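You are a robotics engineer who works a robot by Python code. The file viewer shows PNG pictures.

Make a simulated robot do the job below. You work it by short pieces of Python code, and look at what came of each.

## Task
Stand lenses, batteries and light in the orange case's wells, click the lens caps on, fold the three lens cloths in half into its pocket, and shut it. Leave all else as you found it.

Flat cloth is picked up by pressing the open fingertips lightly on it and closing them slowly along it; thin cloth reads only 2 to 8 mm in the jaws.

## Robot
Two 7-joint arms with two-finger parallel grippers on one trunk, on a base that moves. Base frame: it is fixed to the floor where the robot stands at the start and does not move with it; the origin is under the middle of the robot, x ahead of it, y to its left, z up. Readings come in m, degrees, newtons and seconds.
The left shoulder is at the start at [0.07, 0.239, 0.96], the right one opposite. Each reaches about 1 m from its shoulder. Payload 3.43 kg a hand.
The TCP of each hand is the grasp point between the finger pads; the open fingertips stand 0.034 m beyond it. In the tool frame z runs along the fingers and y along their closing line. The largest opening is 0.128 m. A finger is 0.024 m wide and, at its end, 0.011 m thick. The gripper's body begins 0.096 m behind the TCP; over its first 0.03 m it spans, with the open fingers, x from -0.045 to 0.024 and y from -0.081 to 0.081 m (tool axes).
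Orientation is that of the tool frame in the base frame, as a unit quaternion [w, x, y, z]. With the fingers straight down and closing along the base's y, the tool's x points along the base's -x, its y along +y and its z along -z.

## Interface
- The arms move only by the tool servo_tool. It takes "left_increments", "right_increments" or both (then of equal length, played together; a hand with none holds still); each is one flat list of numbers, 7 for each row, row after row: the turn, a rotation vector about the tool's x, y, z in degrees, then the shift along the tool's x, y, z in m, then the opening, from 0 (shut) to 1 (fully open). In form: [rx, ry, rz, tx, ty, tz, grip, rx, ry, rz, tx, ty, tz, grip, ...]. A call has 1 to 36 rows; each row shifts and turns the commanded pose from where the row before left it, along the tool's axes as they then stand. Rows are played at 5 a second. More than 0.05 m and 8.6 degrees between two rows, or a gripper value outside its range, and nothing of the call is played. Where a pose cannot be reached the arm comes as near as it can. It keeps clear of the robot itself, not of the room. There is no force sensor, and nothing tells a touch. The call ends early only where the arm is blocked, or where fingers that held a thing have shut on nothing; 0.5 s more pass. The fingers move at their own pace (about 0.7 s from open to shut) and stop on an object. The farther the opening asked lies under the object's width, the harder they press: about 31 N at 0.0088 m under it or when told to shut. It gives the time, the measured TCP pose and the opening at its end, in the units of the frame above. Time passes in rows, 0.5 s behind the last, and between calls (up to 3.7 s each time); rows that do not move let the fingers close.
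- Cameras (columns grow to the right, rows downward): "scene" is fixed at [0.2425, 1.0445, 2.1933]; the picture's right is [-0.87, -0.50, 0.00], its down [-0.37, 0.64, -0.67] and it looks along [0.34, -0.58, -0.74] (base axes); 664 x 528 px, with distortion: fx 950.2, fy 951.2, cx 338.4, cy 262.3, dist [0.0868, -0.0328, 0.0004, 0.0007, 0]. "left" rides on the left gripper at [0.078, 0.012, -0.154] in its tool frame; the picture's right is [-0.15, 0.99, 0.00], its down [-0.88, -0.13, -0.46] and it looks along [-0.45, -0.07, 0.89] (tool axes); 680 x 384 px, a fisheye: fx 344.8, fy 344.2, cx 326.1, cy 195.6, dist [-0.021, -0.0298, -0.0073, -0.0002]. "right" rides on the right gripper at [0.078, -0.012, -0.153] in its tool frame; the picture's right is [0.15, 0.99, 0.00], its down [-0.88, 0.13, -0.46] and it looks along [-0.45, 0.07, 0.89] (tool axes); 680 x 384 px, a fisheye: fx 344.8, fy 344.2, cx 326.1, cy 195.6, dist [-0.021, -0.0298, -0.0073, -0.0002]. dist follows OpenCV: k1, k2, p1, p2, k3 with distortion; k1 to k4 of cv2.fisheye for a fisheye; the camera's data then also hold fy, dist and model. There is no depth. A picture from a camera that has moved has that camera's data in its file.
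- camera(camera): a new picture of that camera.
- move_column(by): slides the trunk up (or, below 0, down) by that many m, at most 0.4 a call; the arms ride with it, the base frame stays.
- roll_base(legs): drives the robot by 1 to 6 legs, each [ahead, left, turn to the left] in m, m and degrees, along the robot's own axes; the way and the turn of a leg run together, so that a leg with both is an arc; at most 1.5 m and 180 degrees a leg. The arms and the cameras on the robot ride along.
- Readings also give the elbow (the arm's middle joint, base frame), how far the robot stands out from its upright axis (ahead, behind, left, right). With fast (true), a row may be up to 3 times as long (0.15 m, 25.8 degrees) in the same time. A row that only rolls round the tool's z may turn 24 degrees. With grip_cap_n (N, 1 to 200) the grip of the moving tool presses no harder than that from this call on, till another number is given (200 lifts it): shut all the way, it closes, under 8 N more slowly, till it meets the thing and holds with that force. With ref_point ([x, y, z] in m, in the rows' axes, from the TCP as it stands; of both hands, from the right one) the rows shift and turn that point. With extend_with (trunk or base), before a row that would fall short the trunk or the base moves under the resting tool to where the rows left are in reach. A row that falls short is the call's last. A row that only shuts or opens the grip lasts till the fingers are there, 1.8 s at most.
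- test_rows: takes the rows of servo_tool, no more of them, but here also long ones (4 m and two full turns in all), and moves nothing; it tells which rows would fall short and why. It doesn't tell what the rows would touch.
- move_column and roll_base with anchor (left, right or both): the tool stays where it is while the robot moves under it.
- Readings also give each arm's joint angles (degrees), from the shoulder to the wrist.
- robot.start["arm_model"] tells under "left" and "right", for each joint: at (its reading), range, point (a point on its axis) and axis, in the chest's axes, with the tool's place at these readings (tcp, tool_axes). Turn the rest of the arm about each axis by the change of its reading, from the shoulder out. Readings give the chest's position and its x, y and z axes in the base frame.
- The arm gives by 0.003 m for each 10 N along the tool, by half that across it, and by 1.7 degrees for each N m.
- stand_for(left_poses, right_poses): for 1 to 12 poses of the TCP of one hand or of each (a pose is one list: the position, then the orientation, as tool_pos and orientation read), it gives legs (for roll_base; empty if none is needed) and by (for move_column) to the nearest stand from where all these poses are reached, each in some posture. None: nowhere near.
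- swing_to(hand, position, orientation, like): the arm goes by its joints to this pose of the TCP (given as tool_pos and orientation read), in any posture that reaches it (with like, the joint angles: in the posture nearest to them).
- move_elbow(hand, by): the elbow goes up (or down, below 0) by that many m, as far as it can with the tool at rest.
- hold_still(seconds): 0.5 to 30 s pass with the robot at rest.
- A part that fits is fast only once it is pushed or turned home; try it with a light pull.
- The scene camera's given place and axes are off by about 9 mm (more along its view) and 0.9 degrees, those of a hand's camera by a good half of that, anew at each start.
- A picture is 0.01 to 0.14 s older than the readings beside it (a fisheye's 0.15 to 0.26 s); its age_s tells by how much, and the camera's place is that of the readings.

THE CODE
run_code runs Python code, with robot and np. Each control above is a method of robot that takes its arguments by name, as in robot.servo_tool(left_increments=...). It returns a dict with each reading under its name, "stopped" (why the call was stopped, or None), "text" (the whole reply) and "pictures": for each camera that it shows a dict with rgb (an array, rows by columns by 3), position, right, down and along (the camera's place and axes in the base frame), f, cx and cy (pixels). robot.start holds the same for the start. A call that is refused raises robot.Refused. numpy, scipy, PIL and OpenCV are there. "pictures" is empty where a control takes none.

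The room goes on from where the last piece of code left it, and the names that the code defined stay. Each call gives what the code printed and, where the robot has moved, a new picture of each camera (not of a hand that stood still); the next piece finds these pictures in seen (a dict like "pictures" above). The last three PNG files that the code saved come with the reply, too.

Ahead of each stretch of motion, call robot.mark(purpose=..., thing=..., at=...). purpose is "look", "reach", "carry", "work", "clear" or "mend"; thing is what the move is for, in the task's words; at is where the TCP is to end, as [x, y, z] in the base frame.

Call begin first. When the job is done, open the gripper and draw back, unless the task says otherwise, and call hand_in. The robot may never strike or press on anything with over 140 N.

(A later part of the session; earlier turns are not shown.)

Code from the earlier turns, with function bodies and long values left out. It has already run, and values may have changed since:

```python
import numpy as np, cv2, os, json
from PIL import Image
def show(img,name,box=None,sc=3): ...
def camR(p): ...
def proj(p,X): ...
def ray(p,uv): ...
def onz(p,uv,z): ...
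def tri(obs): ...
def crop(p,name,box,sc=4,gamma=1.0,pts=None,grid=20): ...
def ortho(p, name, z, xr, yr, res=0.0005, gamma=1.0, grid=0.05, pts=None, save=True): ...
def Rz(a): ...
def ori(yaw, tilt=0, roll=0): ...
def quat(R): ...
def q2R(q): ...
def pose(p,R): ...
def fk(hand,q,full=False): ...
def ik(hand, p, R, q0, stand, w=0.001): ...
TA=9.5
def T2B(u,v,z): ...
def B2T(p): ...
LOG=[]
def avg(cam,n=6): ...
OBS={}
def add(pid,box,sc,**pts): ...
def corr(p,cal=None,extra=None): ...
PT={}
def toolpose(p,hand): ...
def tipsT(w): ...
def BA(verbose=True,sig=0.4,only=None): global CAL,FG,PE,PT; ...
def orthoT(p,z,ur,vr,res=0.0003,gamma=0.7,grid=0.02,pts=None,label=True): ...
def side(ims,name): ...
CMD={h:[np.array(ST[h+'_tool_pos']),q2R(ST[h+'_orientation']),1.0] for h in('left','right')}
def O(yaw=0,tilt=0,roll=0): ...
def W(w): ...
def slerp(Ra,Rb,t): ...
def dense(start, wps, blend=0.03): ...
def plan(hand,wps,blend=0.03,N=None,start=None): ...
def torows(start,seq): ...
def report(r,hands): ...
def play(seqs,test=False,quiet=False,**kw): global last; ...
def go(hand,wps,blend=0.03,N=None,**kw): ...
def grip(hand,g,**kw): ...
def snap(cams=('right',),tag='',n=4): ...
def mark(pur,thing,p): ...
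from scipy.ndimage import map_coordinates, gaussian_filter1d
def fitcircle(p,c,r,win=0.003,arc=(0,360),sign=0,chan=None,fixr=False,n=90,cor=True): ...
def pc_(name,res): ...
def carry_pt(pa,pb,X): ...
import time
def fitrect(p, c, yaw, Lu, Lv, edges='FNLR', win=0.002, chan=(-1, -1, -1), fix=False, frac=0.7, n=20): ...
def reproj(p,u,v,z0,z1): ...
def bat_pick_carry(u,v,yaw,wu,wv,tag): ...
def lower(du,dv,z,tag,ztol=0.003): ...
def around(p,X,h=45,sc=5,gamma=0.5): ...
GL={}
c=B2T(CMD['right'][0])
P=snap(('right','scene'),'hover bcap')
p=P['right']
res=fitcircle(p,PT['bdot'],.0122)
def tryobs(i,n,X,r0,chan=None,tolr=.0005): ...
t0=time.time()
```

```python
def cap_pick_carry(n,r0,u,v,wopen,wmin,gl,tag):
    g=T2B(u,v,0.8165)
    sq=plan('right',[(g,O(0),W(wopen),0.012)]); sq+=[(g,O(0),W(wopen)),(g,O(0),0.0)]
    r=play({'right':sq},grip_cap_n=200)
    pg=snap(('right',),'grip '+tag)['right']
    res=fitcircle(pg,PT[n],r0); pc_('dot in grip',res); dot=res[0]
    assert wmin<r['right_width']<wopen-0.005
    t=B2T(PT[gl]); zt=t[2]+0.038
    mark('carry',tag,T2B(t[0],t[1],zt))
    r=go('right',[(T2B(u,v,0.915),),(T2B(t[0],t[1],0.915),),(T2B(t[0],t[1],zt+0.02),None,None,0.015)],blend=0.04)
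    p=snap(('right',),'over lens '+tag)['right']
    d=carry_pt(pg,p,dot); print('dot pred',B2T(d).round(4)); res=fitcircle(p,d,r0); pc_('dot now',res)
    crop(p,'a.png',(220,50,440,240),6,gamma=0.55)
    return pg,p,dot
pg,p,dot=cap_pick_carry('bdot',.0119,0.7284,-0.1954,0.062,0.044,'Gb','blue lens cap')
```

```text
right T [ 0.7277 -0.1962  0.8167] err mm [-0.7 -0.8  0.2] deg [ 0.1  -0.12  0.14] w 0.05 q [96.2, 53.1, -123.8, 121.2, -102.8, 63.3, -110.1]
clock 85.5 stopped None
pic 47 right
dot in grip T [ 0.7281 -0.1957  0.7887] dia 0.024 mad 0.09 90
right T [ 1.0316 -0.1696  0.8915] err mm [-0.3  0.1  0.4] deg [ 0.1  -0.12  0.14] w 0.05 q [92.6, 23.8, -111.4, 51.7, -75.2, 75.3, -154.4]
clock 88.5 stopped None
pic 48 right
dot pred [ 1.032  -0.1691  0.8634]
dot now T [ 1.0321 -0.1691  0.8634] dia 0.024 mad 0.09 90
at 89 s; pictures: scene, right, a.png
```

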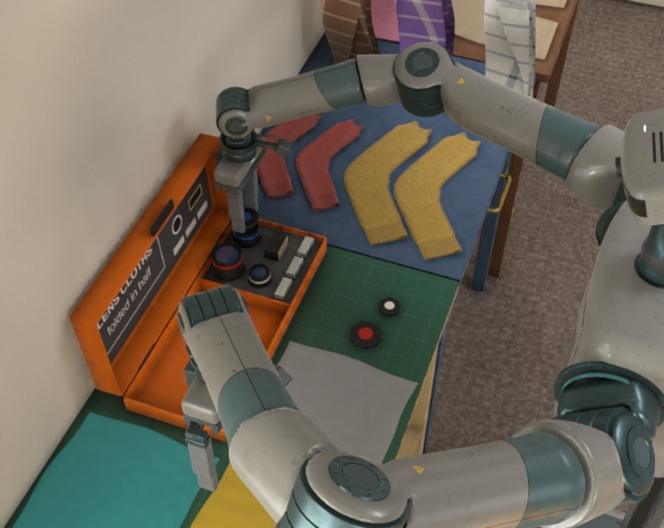

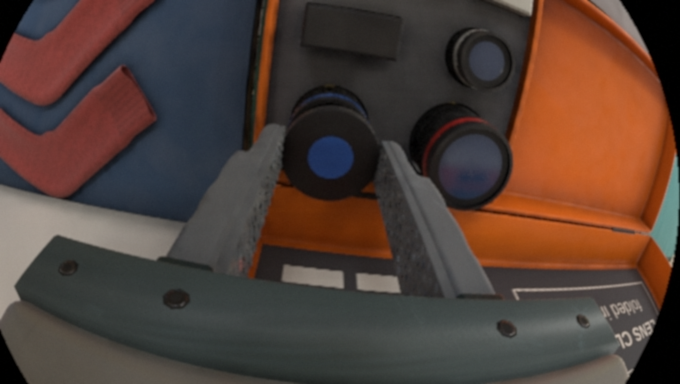

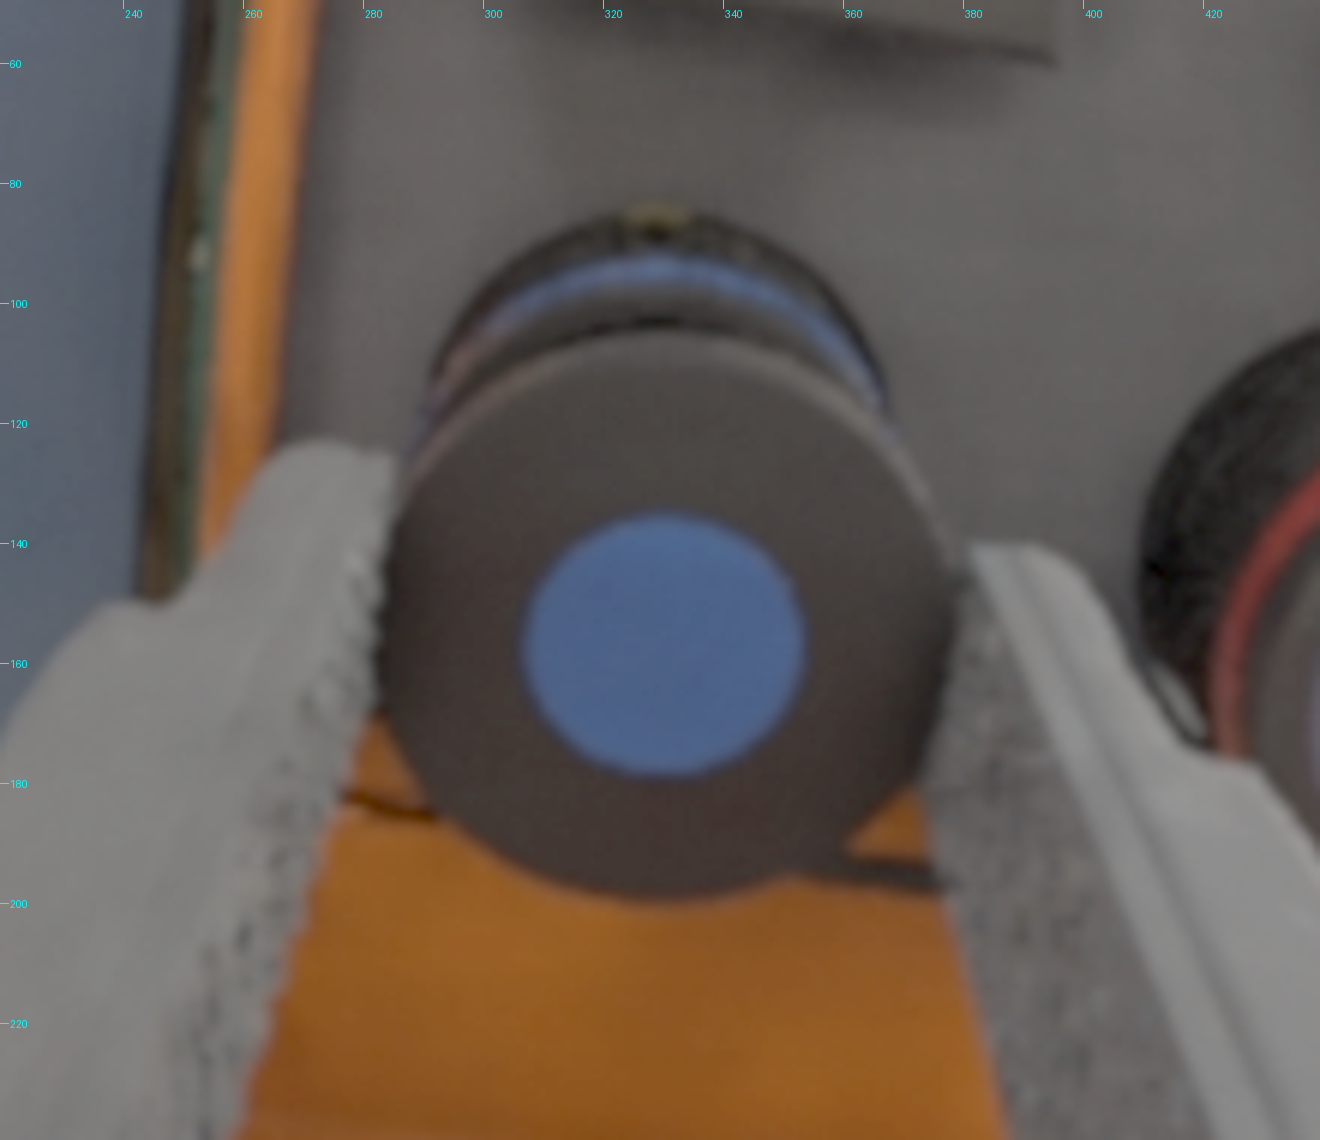

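```python
def local(p,names):
    ds=[]
    for n in names:
        r0=dict(Gb=.0183,Gr=.0223,Gw=.0134,Cb=.0119,Cr=.0139,Cw=.010)[n]
        res=fitcircle(p,PT[n],r0,chan=(-1,-1,-1) if n[0]=='G' else None); d=B2T(res[0]-PT[n]); print(n,'offset mm',(d*1000).round(1),round(res[1]*2,4),round(res[2],2)); ds.append(d)
    return np.mean(ds,0)
d=local(p,['Gr','Gw'])
for i in(10,14,48):
    res=fitcircle(LOG[i],PT['Gb']+[0,0,-0.009],.026,arc=(140,220),win=.003,chan=(1,0,-1),fixr=True); pc_('ring %d'%i,res)
    if i<40: pc_('   glass',fitcircle(LOG[i],PT['Gb'],.0183,chan=(-1,-1,-1)))
print(B2T(PT['Gb']+T2B(*d)),B2T(CMD['right'][0]))
```

```text
Gr offset mm [-0.7 -1.3  0. ] 0.0443 0.09
Gw offset mm [ 0.2 -1.3  0. ] 0.0265 0.02
ring 10 T [ 1.0319 -0.1701  0.8241] dia 0.052 mad 0.09 90
   glass T [ 1.0326 -0.1702  0.8331] dia 0.0369 mad 0.1 90
ring 14 T [ 1.0314 -0.1688  0.8241] dia 0.052 mad 0.09 72
   glass T [ 1.0321 -0.1686  0.8331] dia 0.0365 mad 0.09 90
ring 48 T [ 1.0308 -0.1699  0.8241] dia 0.052 mad 0.09 90
[ 1.0316154  -0.17097175  0.83308688] [ 1.03188113 -0.16968534  0.89108688]
at 89 s; pictures: none, as the robot has not moved
```

```python
c=B2T(CMD['right'][0])+[-0.0006,-0.0012,0]
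mark('work','blue lens cap',T2B(c[0],c[1],0.871))
r=go('right',[(T2B(c[0],c[1],0.883),None,None,0.006),(T2B(c[0],c[1],0.865),None,None,0.004)],blend=0.002)
P=snap(('right','scene'),'press blue');p=P['right']
d=carry_pt(pg,p,dot); print('dot pred',B2T(d).round(4)); res=fitcircle(p,d,.0119); pc_('dot now',res)
crop(p,'a.png',(220,50,440,240),5,gamma=0.55)
crop(P['scene'],'b.png',(200,180,300,290),10,gamma=0.6)
```

```text
right T [ 1.0314 -0.1712  0.8735] err mm [ 0.1 -0.3  8.5] deg [-0.02 -0.23  0.14] w 0.05 q [90.7, 23.2, -111.3, 49.9, -75.7, 74.3, -155.4]
clock 90.3 stopped None
pic 49 right
pic 50 scene
dot pred [ 1.0319 -0.1709  0.8455]
dot now T [ 1.0319 -0.1709  0.8455] dia 0.024 mad 0.1 90
at 90 s; pictures: scene, right, a.png, b.png
```

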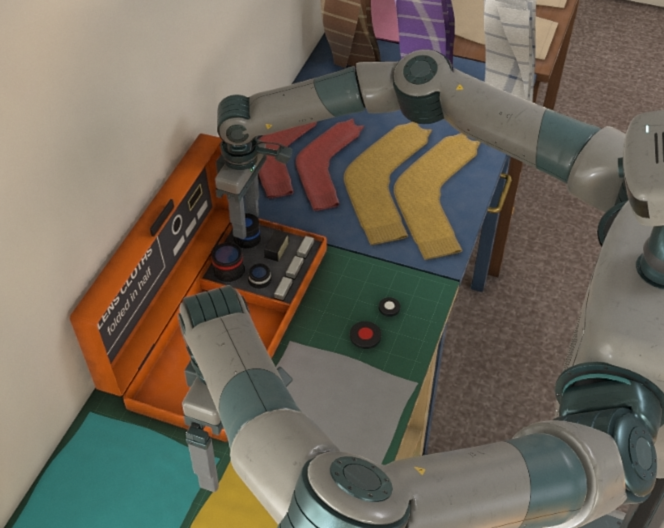

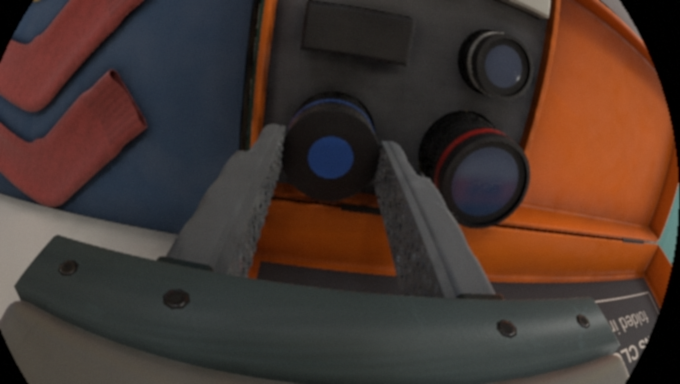

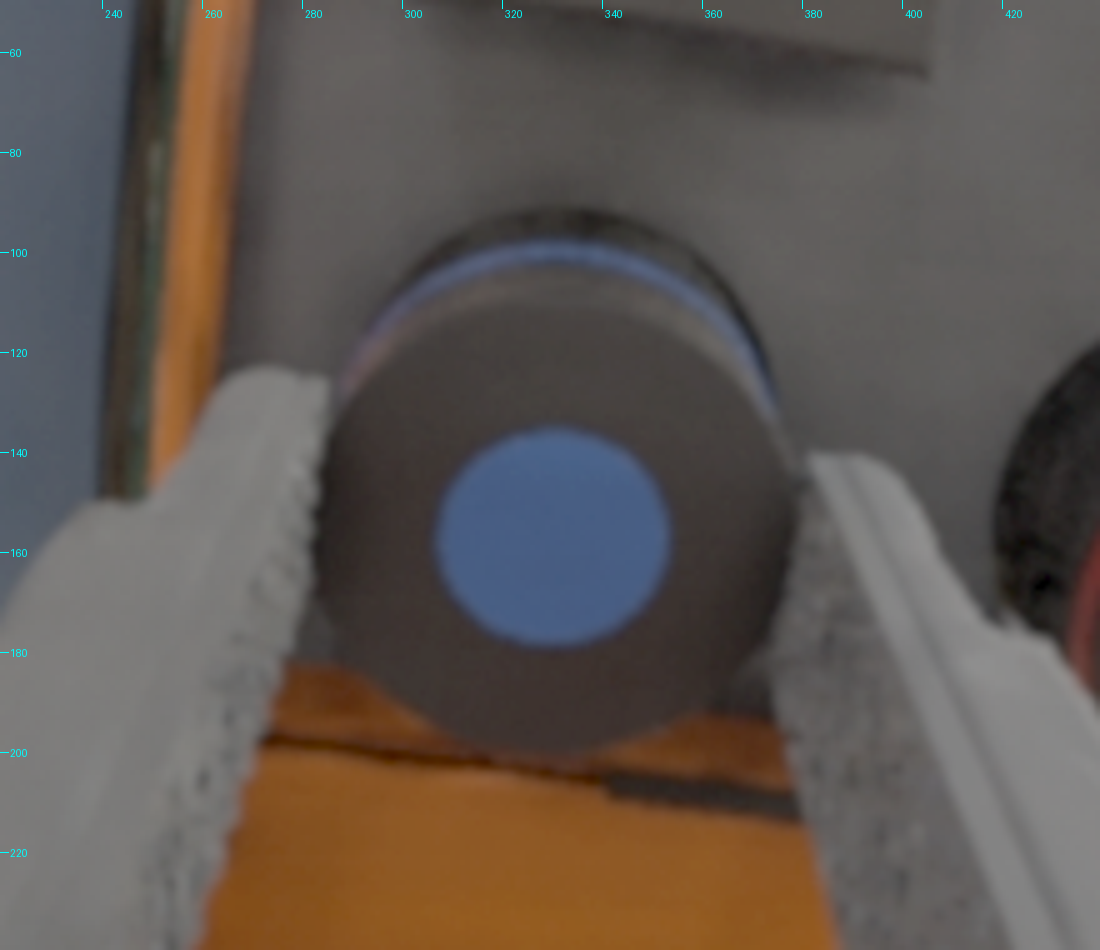

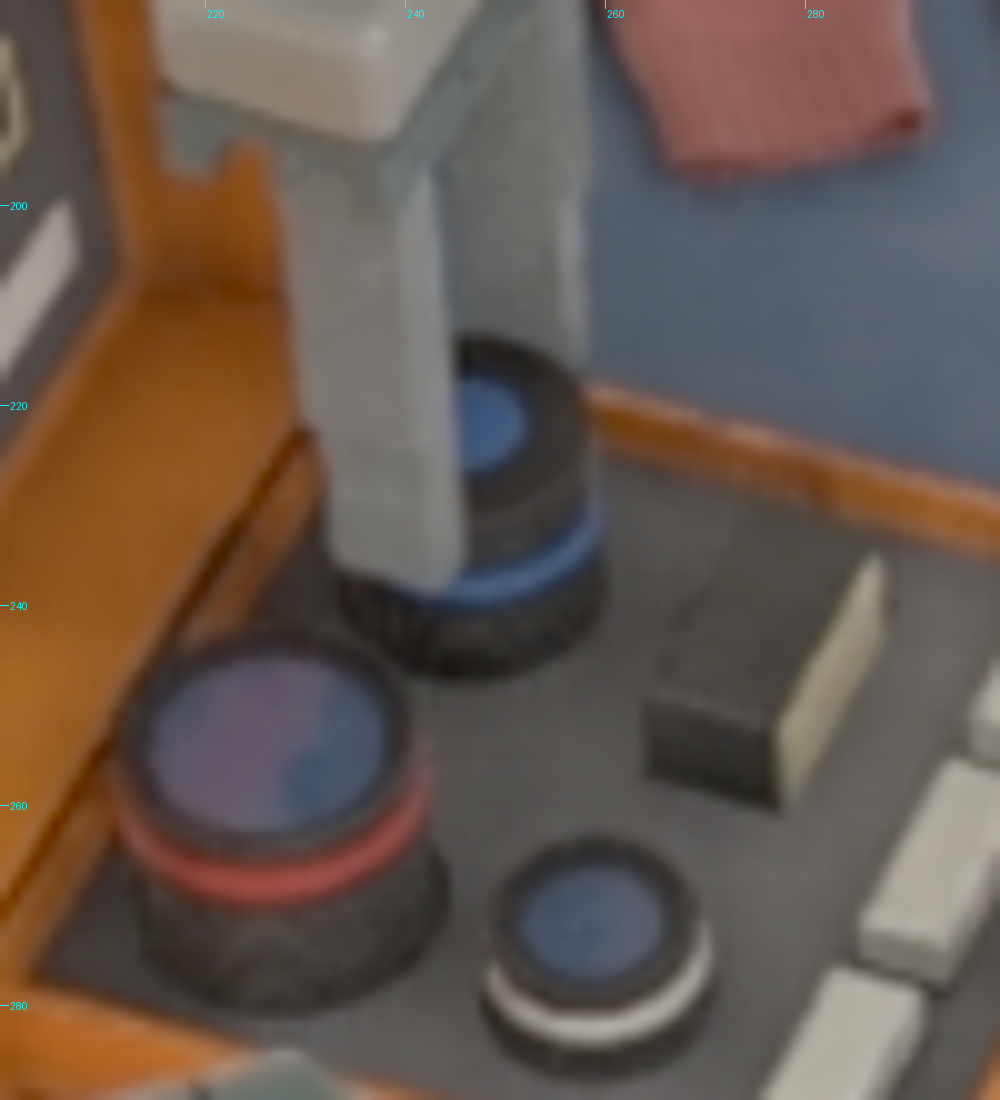

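```python
pp=p
r=go('right',[(T2B(c[0],c[1],0.8795),None,None,0.007)])
P=snap(('right','scene'),'pull blue');p=P['right']
def ringrow(p,ch):
    a=p['rgb'][75:125,322:340].astype(float).mean(1); sgn=a@np.array(ch,float); w=np.clip(sgn-(sgn.max()+np.median(sgn))/2,0,None); return 75+(w*np.arange(len(w))).sum()/w.sum()
print(ringrow(LOG[48],(-1,0,1)),ringrow(pp,(-1,0,1)),ringrow(p,(-1,0,1)))
side([Image.fromarray(((q['rgb'][70:210,270:390]/255.)**.55*255).astype(np.uint8)).resize((600,700),Image.BICUBIC) for q in(pp,p)],'a.png')
crop(P['scene'],'b.png',(200,180,300,290),8,gamma=0.6)
```

```text
right T [ 1.0313 -0.1706  0.8793] err mm [ 0.   0.3 -0.2] deg [ 0.1  -0.12  0.14] w 0.05 q [91.4, 23.6, -111.1, 51.1, -75.8, 74.6, -154.7]
clock 91.4 stopped None
pic 51 right
pic 52 scene
94.71628268185349 100.20022246941045 99.37410440122825
at 91 s; pictures: scene, right, a.png, b.png
```

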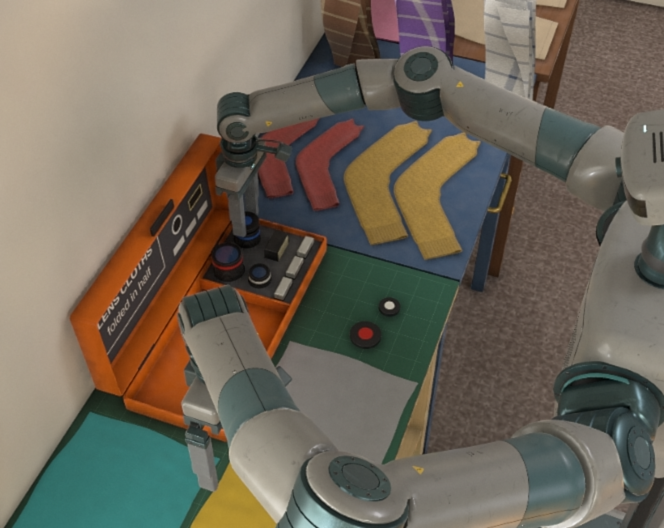

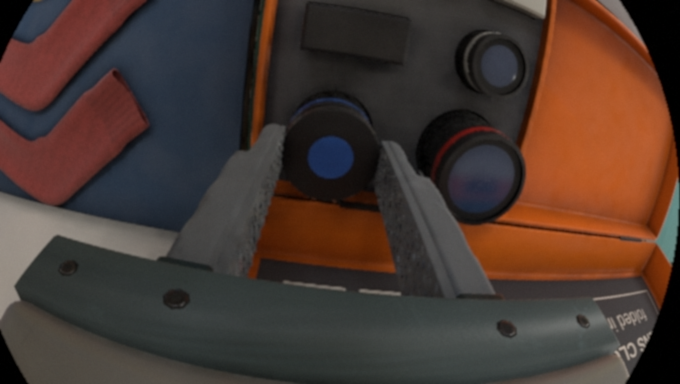

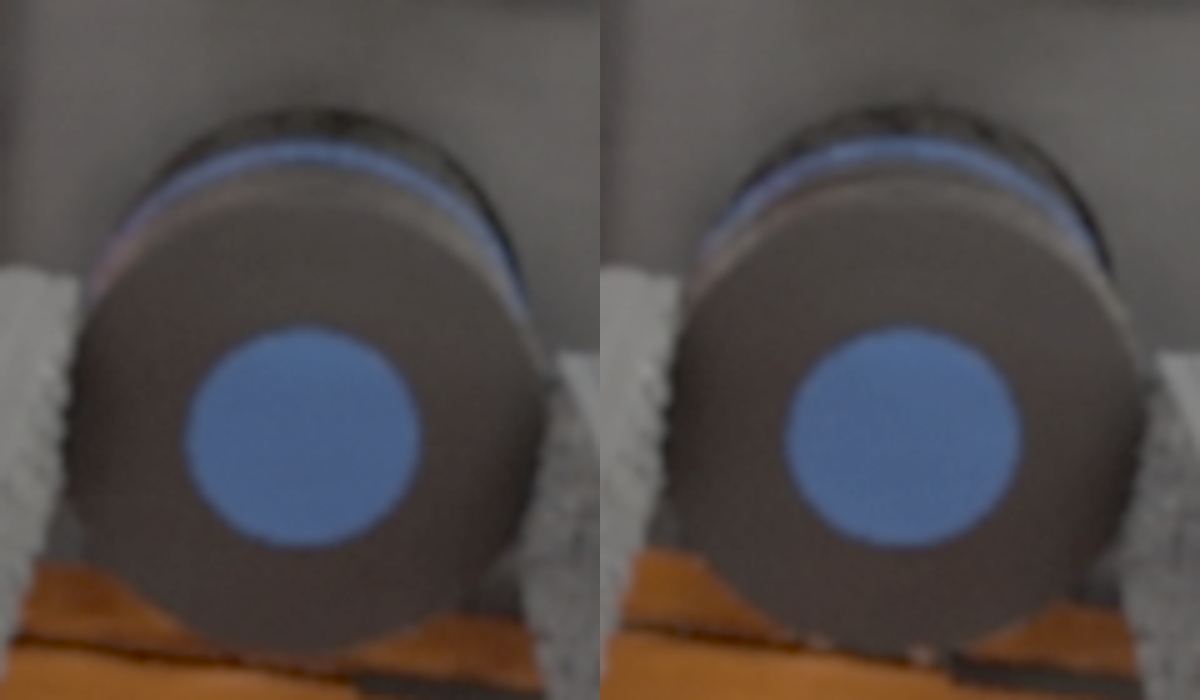

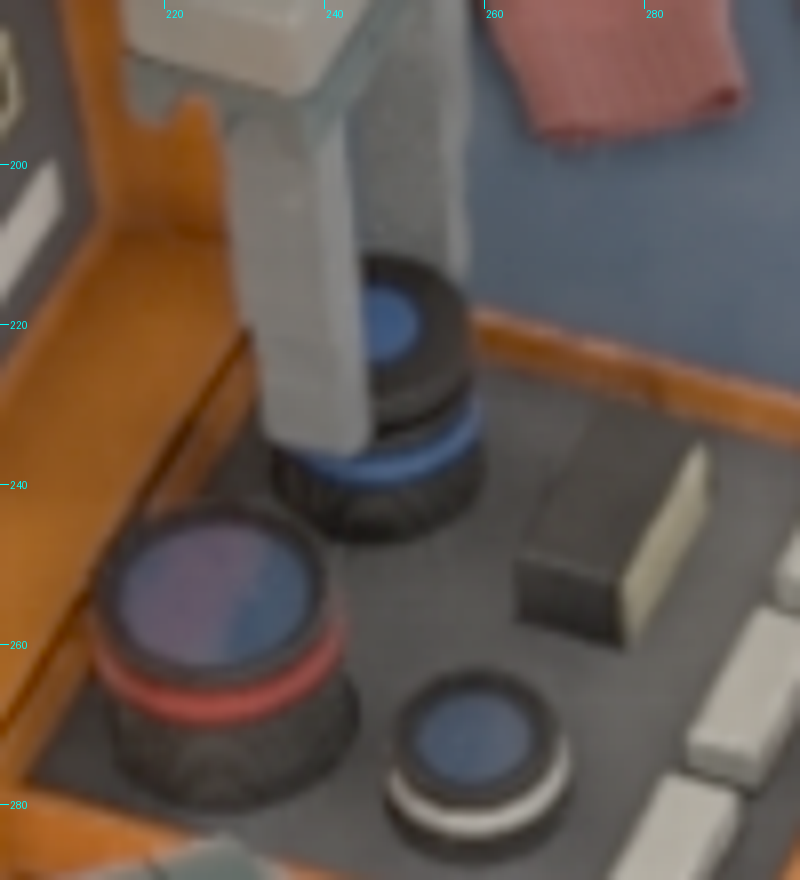

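```python
for i in(48,49,51):
    res=fitcircle(LOG[i],PT['Gb']+[0,0,-0.009],.026,arc=(135,225),win=.002,chan=(1,0,-1),fixr=True); pc_('ring %d'%i,res)
    pc_('   dot',fitcircle(LOG[i],carry_pt(pg,LOG[i],dot),.0119)); local(LOG[i],['Gr','Gw'])
# radial profiles of the lens top in the release picture
import matplotlib; matplotlib.use('Agg')
side([orthoT(LOG[10],0.8355,(0.995,1.07),(-0.205,-0.135),res=0.0001,gamma=0.45,grid=0.005),orthoT(LOG[37],0.8355,(0.995,1.07),(-0.205,-0.135),res=0.0001,gamma=0.45,grid=0.005)],'a.png')
def sc_avg(n=24): return np.mean([robot.camera(camera='scene')['pictures']['scene']['rgb'].astype(float) for i in range(n)],0)
A=sc_avg()
im=np.clip(A[205:255,225:270]/110.,0,1)**0.8; I1=Image.fromarray((im*255).astype(np.uint8)).resize((630,700),Image.BICUBIC)
im=np.clip(LOG[50]['rgb'][205:255,225:270]/110.,0,1)**0.8; I2=Image.fromarray((im*255).astype(np.uint8)).resize((630,700),Image.BICUBIC)
side([I2,I1],'b.png')
```

```text
ring 48 T [ 1.0308 -0.1699  0.8241] dia 0.052 mad 0.08 90
   dot T [ 1.0321 -0.1691  0.8634] dia 0.024 mad 0.09 90
Gr offset mm [-0.7 -1.3  0. ] 0.0443 0.09
Gw offset mm [ 0.2 -1.3  0. ] 0.0265 0.02
ring 49 T [ 1.0303 -0.1708  0.8241] dia 0.052 mad 0.1 90
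   dot T [ 1.0319 -0.1709  0.8455] dia 0.024 mad 0.1 90
Gr offset mm [0.5 0.3 0. ] 0.0449 0.09
Gw offset mm [0.3 0.2 0. ] 0.0269 0.09
ring 51 T [ 1.0309 -0.1706  0.8241] dia 0.052 mad 0.12 90
   dot T [ 1.0318 -0.1703  0.8514] dia 0.024 mad 0.05 90
Gr offset mm [1.4 1.3 0. ] 0.0453 0.09
Gw offset mm [0.6 1.3 0. ] 0.0271 0.09
Traceback (most recent call last):
  File "code42", line 6, in <module>
    import matplotlib; matplotlib.use('Agg')
    ^^^^^^^^^^^^^^^^^
ModuleNotFoundError: No module named 'matplotlib'
at 91 s; pictures: none, as the robot has not moved
```

```python
side([orthoT(LOG[10],0.8355,(0.995,1.07),(-0.205,-0.135),res=0.0001,gamma=0.45,grid=0.005),orthoT(LOG[37],0.8355,(0.995,1.07),(-0.205,-0.135),res=0.0001,gamma=0.45,grid=0.005)],'a.png')
def sc_avg(n=24): return np.mean([robot.camera(camera='scene')['pictures']['scene']['rgb'].astype(float) for i in range(n)],0)
A=sc_avg()
def big(a,box,sc=14,top=110.):
    im=np.clip(a[box[1]:box[3],box[0]:box[2]]/top,0,1)**0.8; return Image.fromarray((im*255).astype(np.uint8)).resize(((box[2]-box[0])*sc,(box[3]-box[1])*sc),Image.BICUBIC)
side([big(LOG[46]['rgb'],(228,205,265,252)),big(LOG[50]['rgb'],(228,205,265,252)),big(A,(228,205,265,252))],'b.png')
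side([big(A,(345,315,385,352)),big(A,(370,290,410,322))],'c.png')
```

```text
at 91 s; pictures: a.png, b.png, c.png
```

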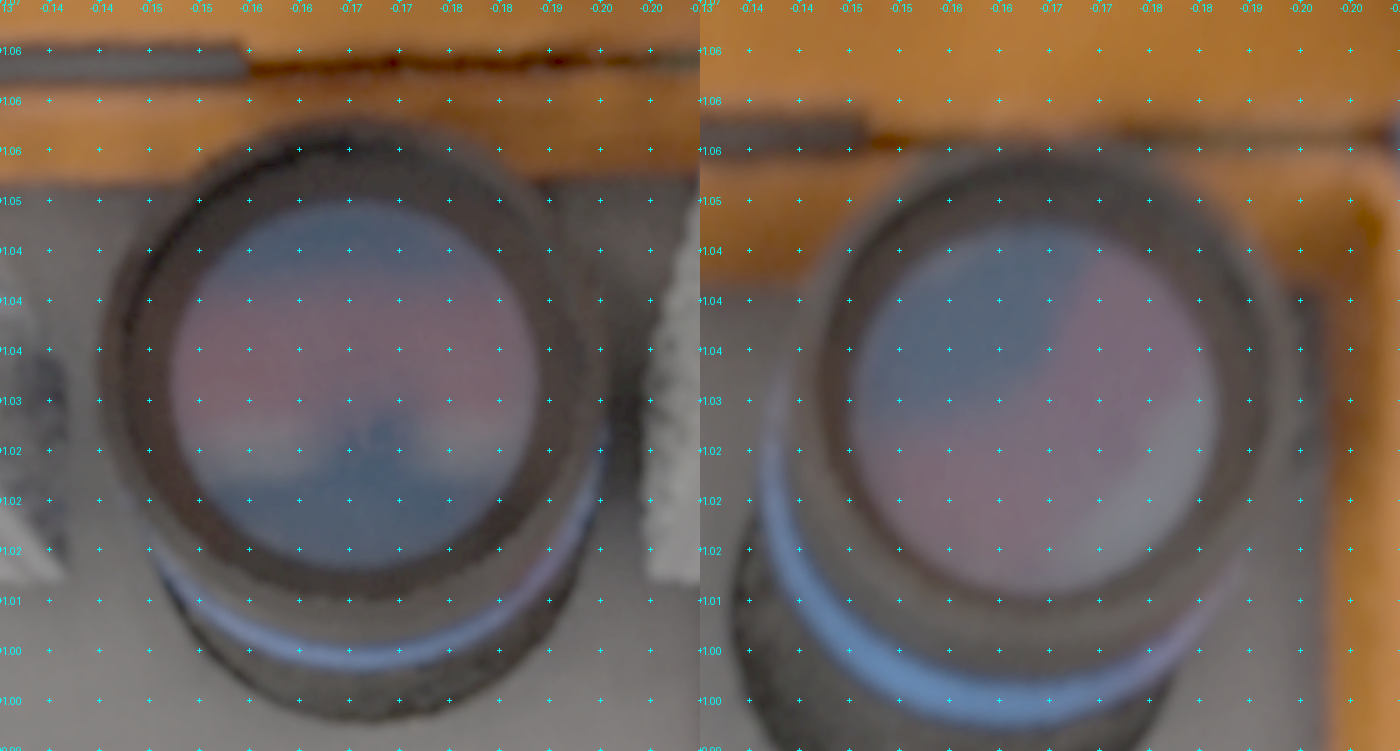

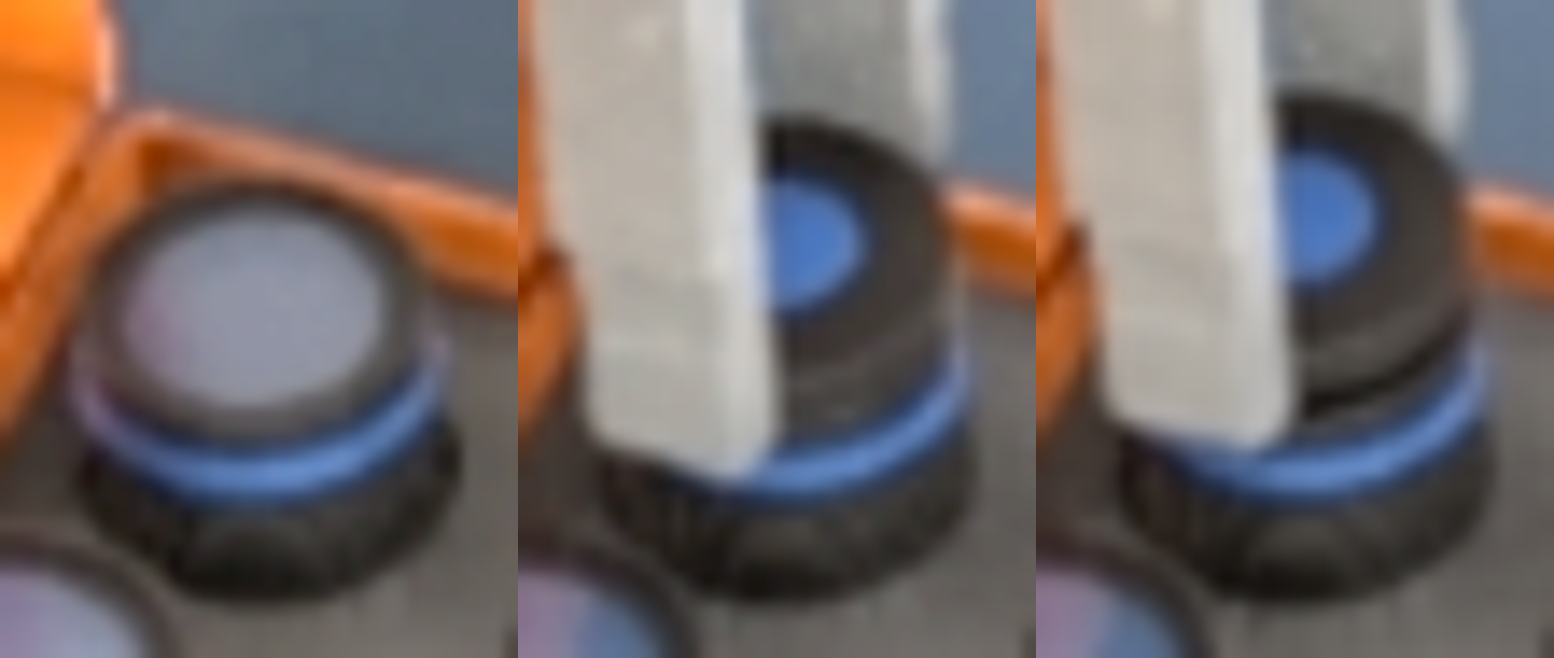

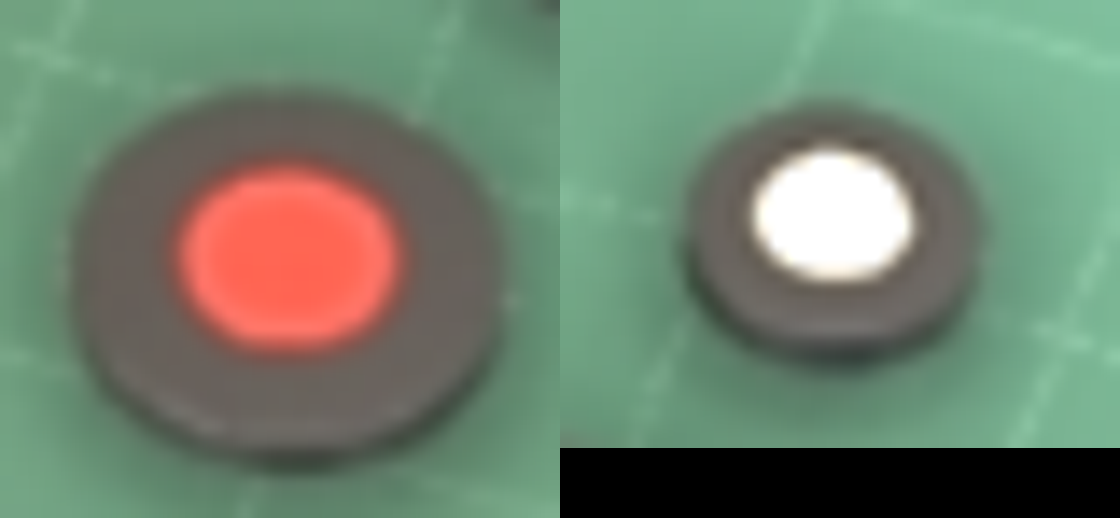

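```python
def edge_z(p,c,r,arc,rg,win,chan):
    f=fitcircle(p,c,rg,arc=arc,win=win,chan=chan); E=f[3]; cp=corr(p)['position']
    zs=np.arange(c[2]-0.02,c[2]+0.01,0.0001); er=[np.median(np.abs(np.linalg.norm((cp+(E-cp)*((z-cp[2])/(c[2]-cp[2])))[:,:2]-c[:2],axis=1)-r)) for z in zs]
    return round(zs[np.argmin(er)]-c[2],4),round(min(er)*1000,2)
q=LOG[48]; cd=fitcircle(q,carry_pt(pg,q,dot),.0119)[0]
f=fitcircle(q,cd,.025,arc=(-30,60),win=.002,chan=(1,0,0)); print('far r',np.median(np.linalg.norm(f[3][:,:2]-cd[:2],axis=1)))
print('near edge dz',edge_z(q,cd,.025,(160,200),.027,.0015,(-1,-1,-1)))
def prof(p,c,ang,r0,r1,n=41):
    rr=np.linspace(r0,r1,n); out=[]
    for r_ in rr:
        an=np.radians(np.linspace(ang-12,ang+12,25)+TA); X=c+np.stack([np.cos(an)*r_,np.sin(an)*r_,0*an],1); uv=proj(corr(p),X)
        out.append([map_coordinates(p['rgb'][...,k].astype(float),[uv[:,1],uv[:,0]],order=3).mean() for k in range(3)])
    print(' '.join('%.1f:%d/%d/%d'%(r_*1000,*o) for r_,o in zip(rr,out)))
for i in(47,48,49,51):
    q=LOG[i]; cd=fitcircle(q,carry_pt(pg,q,dot),.0119)[0]; print(i,(B2T(cd)-B2T(corr(q)['position'])).round(4)); prof(q,cd,190,.022,.033,23)
q=LOG[26]; cd=fitcircle(q,PT['rdot'],.0139)[0]; print((B2T(cd)-B2T(corr(q)['position'])).round(4)); prof(q,cd,12,.026,.040,29)
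q=LOG[28]; cd=fitcircle(q,PT['rdot'],.0139)[0]; print((B2T(cd)-B2T(corr(q)['position'])).round(4)); prof(q,cd,12,.026,.040,29)
```

```text
far r 0.025384737857475668
near edge dz (np.float64(-0.0145), np.float64(0.05))
47 [ 0.0645  0.011  -0.168 ]
22.0:33/31/30 22.5:33/31/30 23.0:34/32/30 23.5:34/32/31 24.0:34/32/31 24.5:35/33/32 25.0:36/34/33 25.5:36/35/34 26.0:33/33/32 26.5:29/31/29 27.0:27/31/28 27.5:27/34/30 28.0:29/39/34 28.5:30/44/37 29.0:30/47/38 29.5:31/48/39 30.0:32/49/40 30.5:33/50/41 31.0:34/52/43 31.5:35/54/44 32.0:36/56/46 32.5:38/58/47 33.0:39/59/48
48 [ 0.0646  0.011  -0.168 ]
22.0:27/24/23 22.5:27/24/23 23.0:28/25/23 23.5:28/25/23 24.0:28/25/23 24.5:28/25/24 25.0:29/27/25 25.5:31/29/28 26.0:34/31/30 26.5:36/33/33 27.0:37/35/34 27.5:36/33/32 28.0:28/26/25 28.5:17/15/14 29.0:10/9/8 29.5:13/12/11 30.0:17/15/14 30.5:20/18/17 31.0:23/21/21 31.5:27/26/27 32.0:30/31/37 32.5:32/36/50 33.0:34/42/63
49 [ 0.0647  0.0106 -0.168 ]
22.0:25/21/20 22.5:25/22/20 23.0:25/22/21 23.5:25/22/21 24.0:25/22/21 24.5:26/23/22 25.0:27/24/23 25.5:29/26/25 26.0:30/28/26 26.5:31/28/27 27.0:32/29/28 27.5:33/30/28 28.0:32/29/27 28.5:30/27/27 29.0:28/27/30 29.5:26/28/37 30.0:27/32/50 30.5:30/38/61 31.0:30/39/60 31.5:25/31/46 32.0:19/21/29 32.5:15/15/18 33.0:15/14/13
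51 [ 0.0645  0.0109 -0.168 ]
22.0:26/23/21 22.5:26/23/22 23.0:26/23/22 23.5:27/24/22 24.0:27/24/22 24.5:27/24/23 25.0:28/26/24 25.5:31/28/27 26.0:32/30/29 26.5:34/31/30 27.0:36/32/31 27.5:35/32/31 28.0:31/28/27 28.5:27/25/24 29.0:27/26/26 29.5:28/28/32 30.0:28/31/42 30.5:30/37/56 31.0:32/42/66 31.5:31/40/63 32.0:25/31/47 32.5:20/22/30 33.0:18/17/19
[-0.1684 -0.0337 -0.2217]
26.0:38/36/35 26.5:38/35/34 27.0:37/35/34 27.5:37/35/34 28.0:37/35/34 28.5:36/34/33 29.0:34/32/31 29.5:31/29/28 30.0:27/25/24 30.5:22/21/19 31.0:18/17/15 31.5:15/14/12 32.0:13/12/10 32.5:12/12/9 33.0:12/12/9 33.5:12/13/10 34.0:13/15/12 34.5:15/19/15 35.0:18/24/19 35.5:21/28/23 36.0:23/32/26 36.5:24/34/28 37.0:24/35/28 37.5:25/36/29 38.0:25/37/30 38.5:26/39/31 39.0:27/40/32 39.5:28/42/34 40.0:29/44/35
[-0.1672 -0.0321 -0.1902]
26.0:39/37/36 26.5:39/37/36 27.0:39/37/36 27.5:39/37/35 28.0:38/36/35 28.5:37/35/34 29.0:35/32/31 29.5:31/29/27 30.0:27/25/23 30.5:23/21/19 31.0:19/17/15 31.5:16/15/12 32.0:15/13/11 32.5:14/13/10 33.0:13/12/10 33.5:13/12/10 34.0:12/13/10 34.5:13/15/12 35.0:15/19/15 35.5:17/23/19 36.0:20/28/22 36.5:21/31/25 37.0:23/33/27 37.5:23/35/28 38.0:24/36/29 38.5:25/38/30 39.0:26/40/31 39.5:28/41/33 40.0:29/43/34
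at 91 s; pictures: none, as the robot has not moved
```

```python
c=c+[-0.0007,0.0002,0]
mark('work','blue lens cap',T2B(c[0],c[1],0.871))
sq=plan('right',[(T2B(c[0],c[1],0.893),None,None,0.012)])
sq+=plan('right',[(T2B(c[0],c[1],0.881),None,None,0.008),(T2B(c[0],c[1],0.8605),None,None,0.004)],start=sq[-1])
r=play({'right':sq})
P=snap(('right','scene'),'press blue 2');p=P['right']
d=carry_pt(pg,p,dot); print('dot pred',B2T(d).round(4)); res=fitcircle(p,d,.0119); pc_('dot now',res)
pc_('ring',fitcircle(p,PT['Gb']+[0,0,-0.009],.026,arc=(135,225),win=.002,chan=(1,0,-1),fixr=True)); local(p,['Gr','Gw'])
A2=sc_avg(12)
side([big(LOG[50]['rgb'],(228,205,265,252)),big(A2,(228,205,265,252))],'b.png')
side([Image.fromarray(((q['rgb'][70:210,270:390]/255.)**.55*255).astype(np.uint8)).resize((600,700),Image.BICUBIC) for q in(pp,p)],'a.png')
```

```text
right T [ 1.0303 -0.1708  0.8735] err mm [-0.2 -0.1 13. ] deg [-0.03 -0.34  0.14] w 0.05 q [90.5, 23.3, -110.7, 50.0, -76.2, 74.3, -155.2]
clock 94.0 stopped None
pic 53 right
pic 54 scene
dot pred [ 1.0308 -0.1704  0.8454]
dot now T [ 1.0308 -0.1704  0.8454] dia 0.024 mad 0.09 90
ring T [ 1.0295 -0.1702  0.8241] dia 0.052 mad 0.07 90
Gr offset mm [0.3 0.4 0. ] 0.0449 0.09
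Gw offset mm [0.2 0.3 0. ] 0.0268 0.09
at 94 s; pictures: scene, right, b.png, a.png
```

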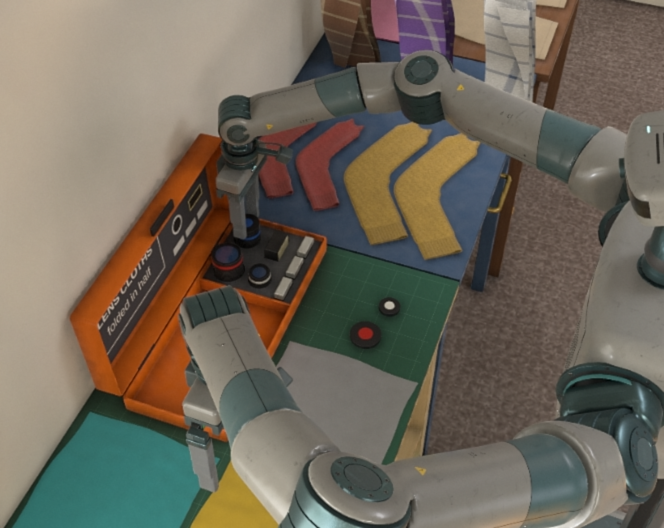

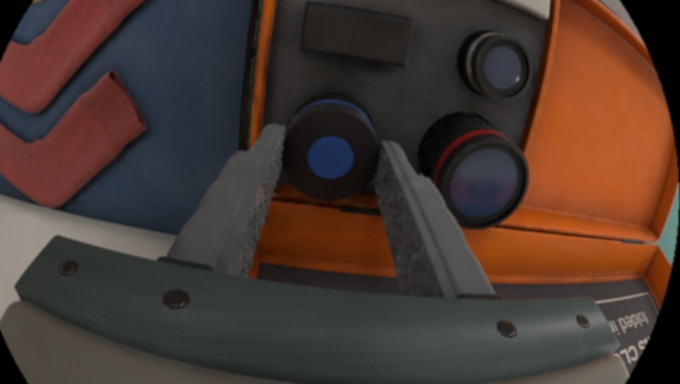

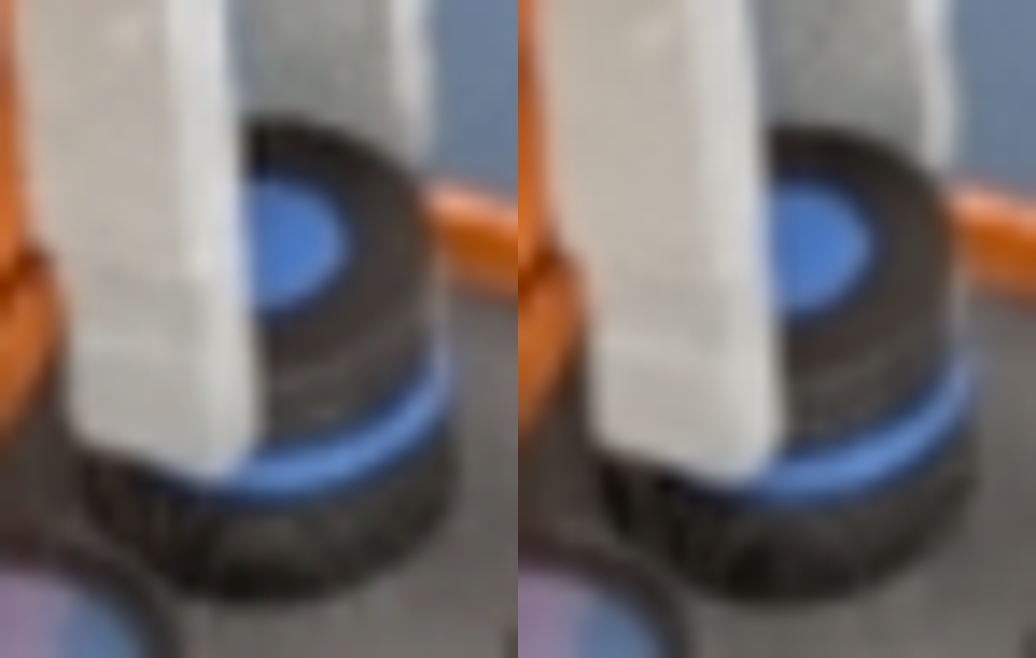

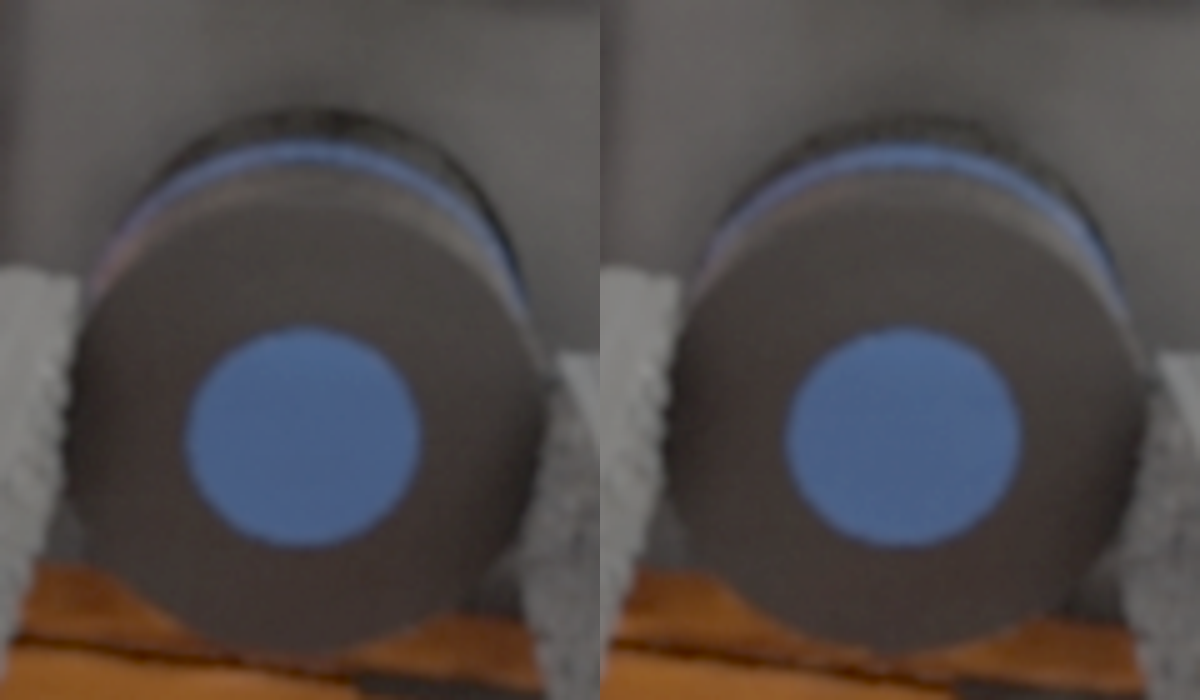

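```python
pp2=p
r=go('right',[(T2B(c[0],c[1],0.8725),None,None,0.006),(T2B(c[0],c[1],0.8765),None,None,0.0015)])
P=snap(('right','scene'),'pull blue 2');p=P['right']
d=carry_pt(pg,p,dot); print('dot pred',B2T(d).round(4)); res=fitcircle(p,d,.0119); pc_('dot now',res)
pc_('ring',fitcircle(p,PT['Gb']+[0,0,-0.009],.026,arc=(135,225),win=.002,chan=(1,0,-1),fixr=True)); local(p,['Gr','Gw'])
A3=sc_avg(16)
side([big(A2,(228,205,265,252)),big(A3,(228,205,265,252))],'b.png')
print(ringrow(pp2,(-1,0,1)),ringrow(p,(-1,0,1)))
def scring(a,box=(244,232,250,244),ch=(-1,0,1)):
    g=a[box[1]:box[3],box[0]:box[2]].astype(float).mean(1)@np.array(ch,float); w=np.clip(g-g.max()*.3,0,None); return round(box[1]+(w*np.arange(len(w))).sum()/w.sum(),2)
print([scring(a) for a in(LOG[46]['rgb'],LOG[50]['rgb'],A,A2,A3)])
print([scring(a,(245,214,249,229)) for a in(LOG[50]['rgb'],A,A2,A3)])
```

```text
right T [ 1.0303 -0.1711  0.8762] err mm [-0.3 -0.4 -0.3] deg [ 0.1  -0.12  0.14] w 0.05 q [91.1, 23.9, -110.6, 51.4, -76.4, 74.6, -154.5]
clock 95.6 stopped None
pic 55 right
pic 56 scene
dot pred [ 1.0307 -0.1707  0.8481]
dot now T [ 1.0307 -0.1707  0.8481] dia 0.024 mad 0.01 90
ring T [ 1.0297 -0.1704  0.8241] dia 0.052 mad 0.11 90
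Gr offset mm [0.4 0.7 0. ] 0.0452 0.08
Gw offset mm [-0.1  0.6  0. ] 0.0269 0.09
100.87870855148341 100.48454106280194
[np.float64(238.44), np.float64(238.4), np.float64(238.31), np.float64(238.62), np.float64(238.5)]
[np.float64(222.02), np.float64(220.05), np.float64(222.15), np.float64(221.17)]
at 96 s; pictures: scene, b.png
```

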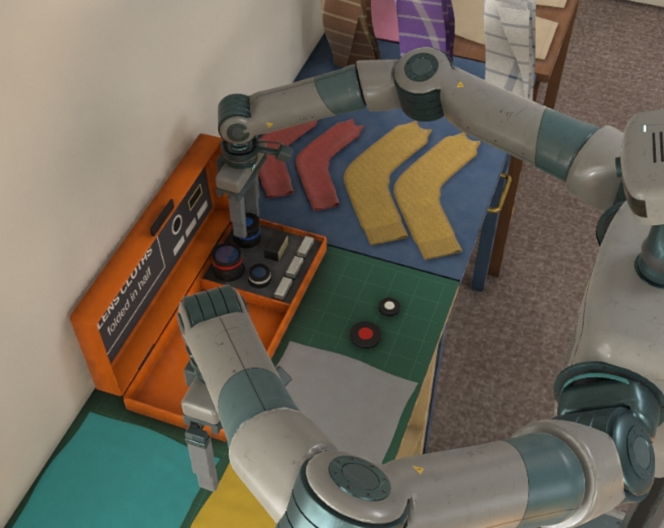

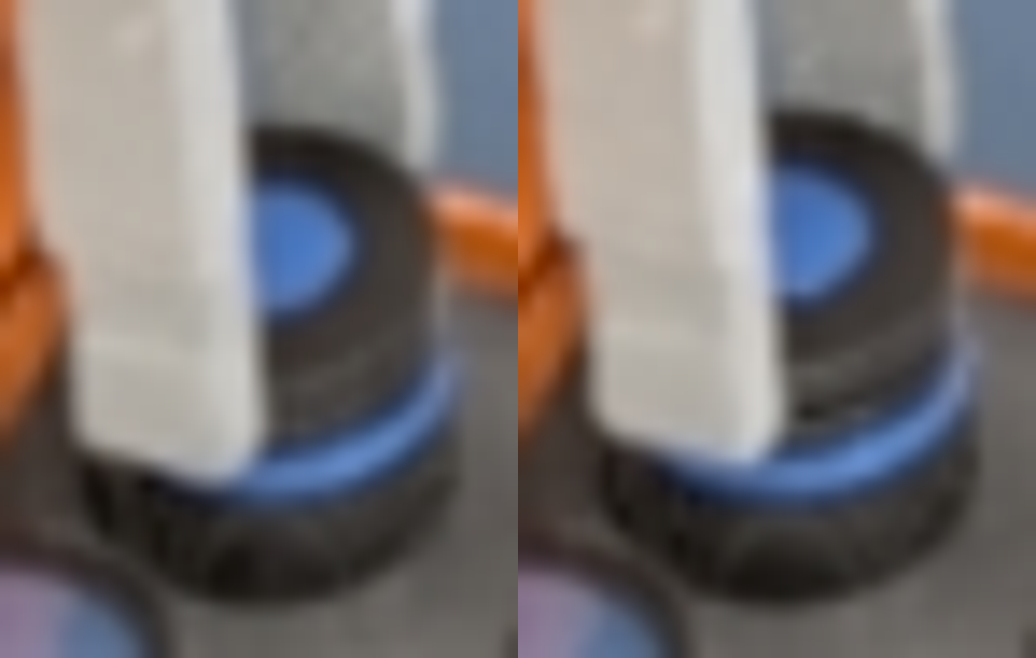

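```python
c=c+[-0.0003,0.0002,0]
mark('work','blue lens cap',T2B(c[0],c[1],0.879))
sq=plan('right',[(T2B(c[0],c[1],0.895),None,None,0.014)])
sq+=plan('right',[(T2B(c[0],c[1],0.880),None,None,0.01),(T2B(c[0],c[1],0.8728),None,None,0.004)],start=sq[-1])
sq+=[sq[-1],(sq[-1][0],sq[-1][1],W(0.064))]
r=play({'right':sq})
p=snap(('right',),'blue cap set')['right']
res=fitcircle(p,T2B(1.031,-0.1705,0.8452),.0119); pc_('dot now',res); cd=B2T(res[0])
pc_('ring',fitcircle(p,PT['Gb']+[0,0,-0.009],.026,arc=(135,225),win=.002,chan=(1,0,-1),fixr=True)); local(p,['Gr','Gw'])
A4=sc_avg(16); print(scring(A4),scring(A4,(245,214,249,229)))
side([big(A2,(228,205,265,252)),big(A4,(228,205,265,252))],'b.png')
crop(p,'a.png',(250,70,410,220),6,gamma=0.55)
```

```text
right T [ 1.0298 -0.1707  0.8723] err mm [-0.4 -0.2 -0.5] deg [ 0.11 -0.01  0.14] w 0.064 q [91.3, 23.6, -112.2, 51.3, -75.1, 73.8, -154.7]
clock 97.9 stopped None
pic 57 right
dot now T [ 1.0307 -0.1703  0.8452] dia 0.024 mad 0.01 90
ring T [ 1.0295 -0.1703  0.8241] dia 0.052 mad 0.11 90
Gr offset mm [ 0.2 -0.   0. ] 0.0447 0.1
Gw offset mm [ 0.3 -0.   0. ] 0.0268 0.09
238.55 222.29
at 98 s; pictures: scene, right, b.png, a.png
```

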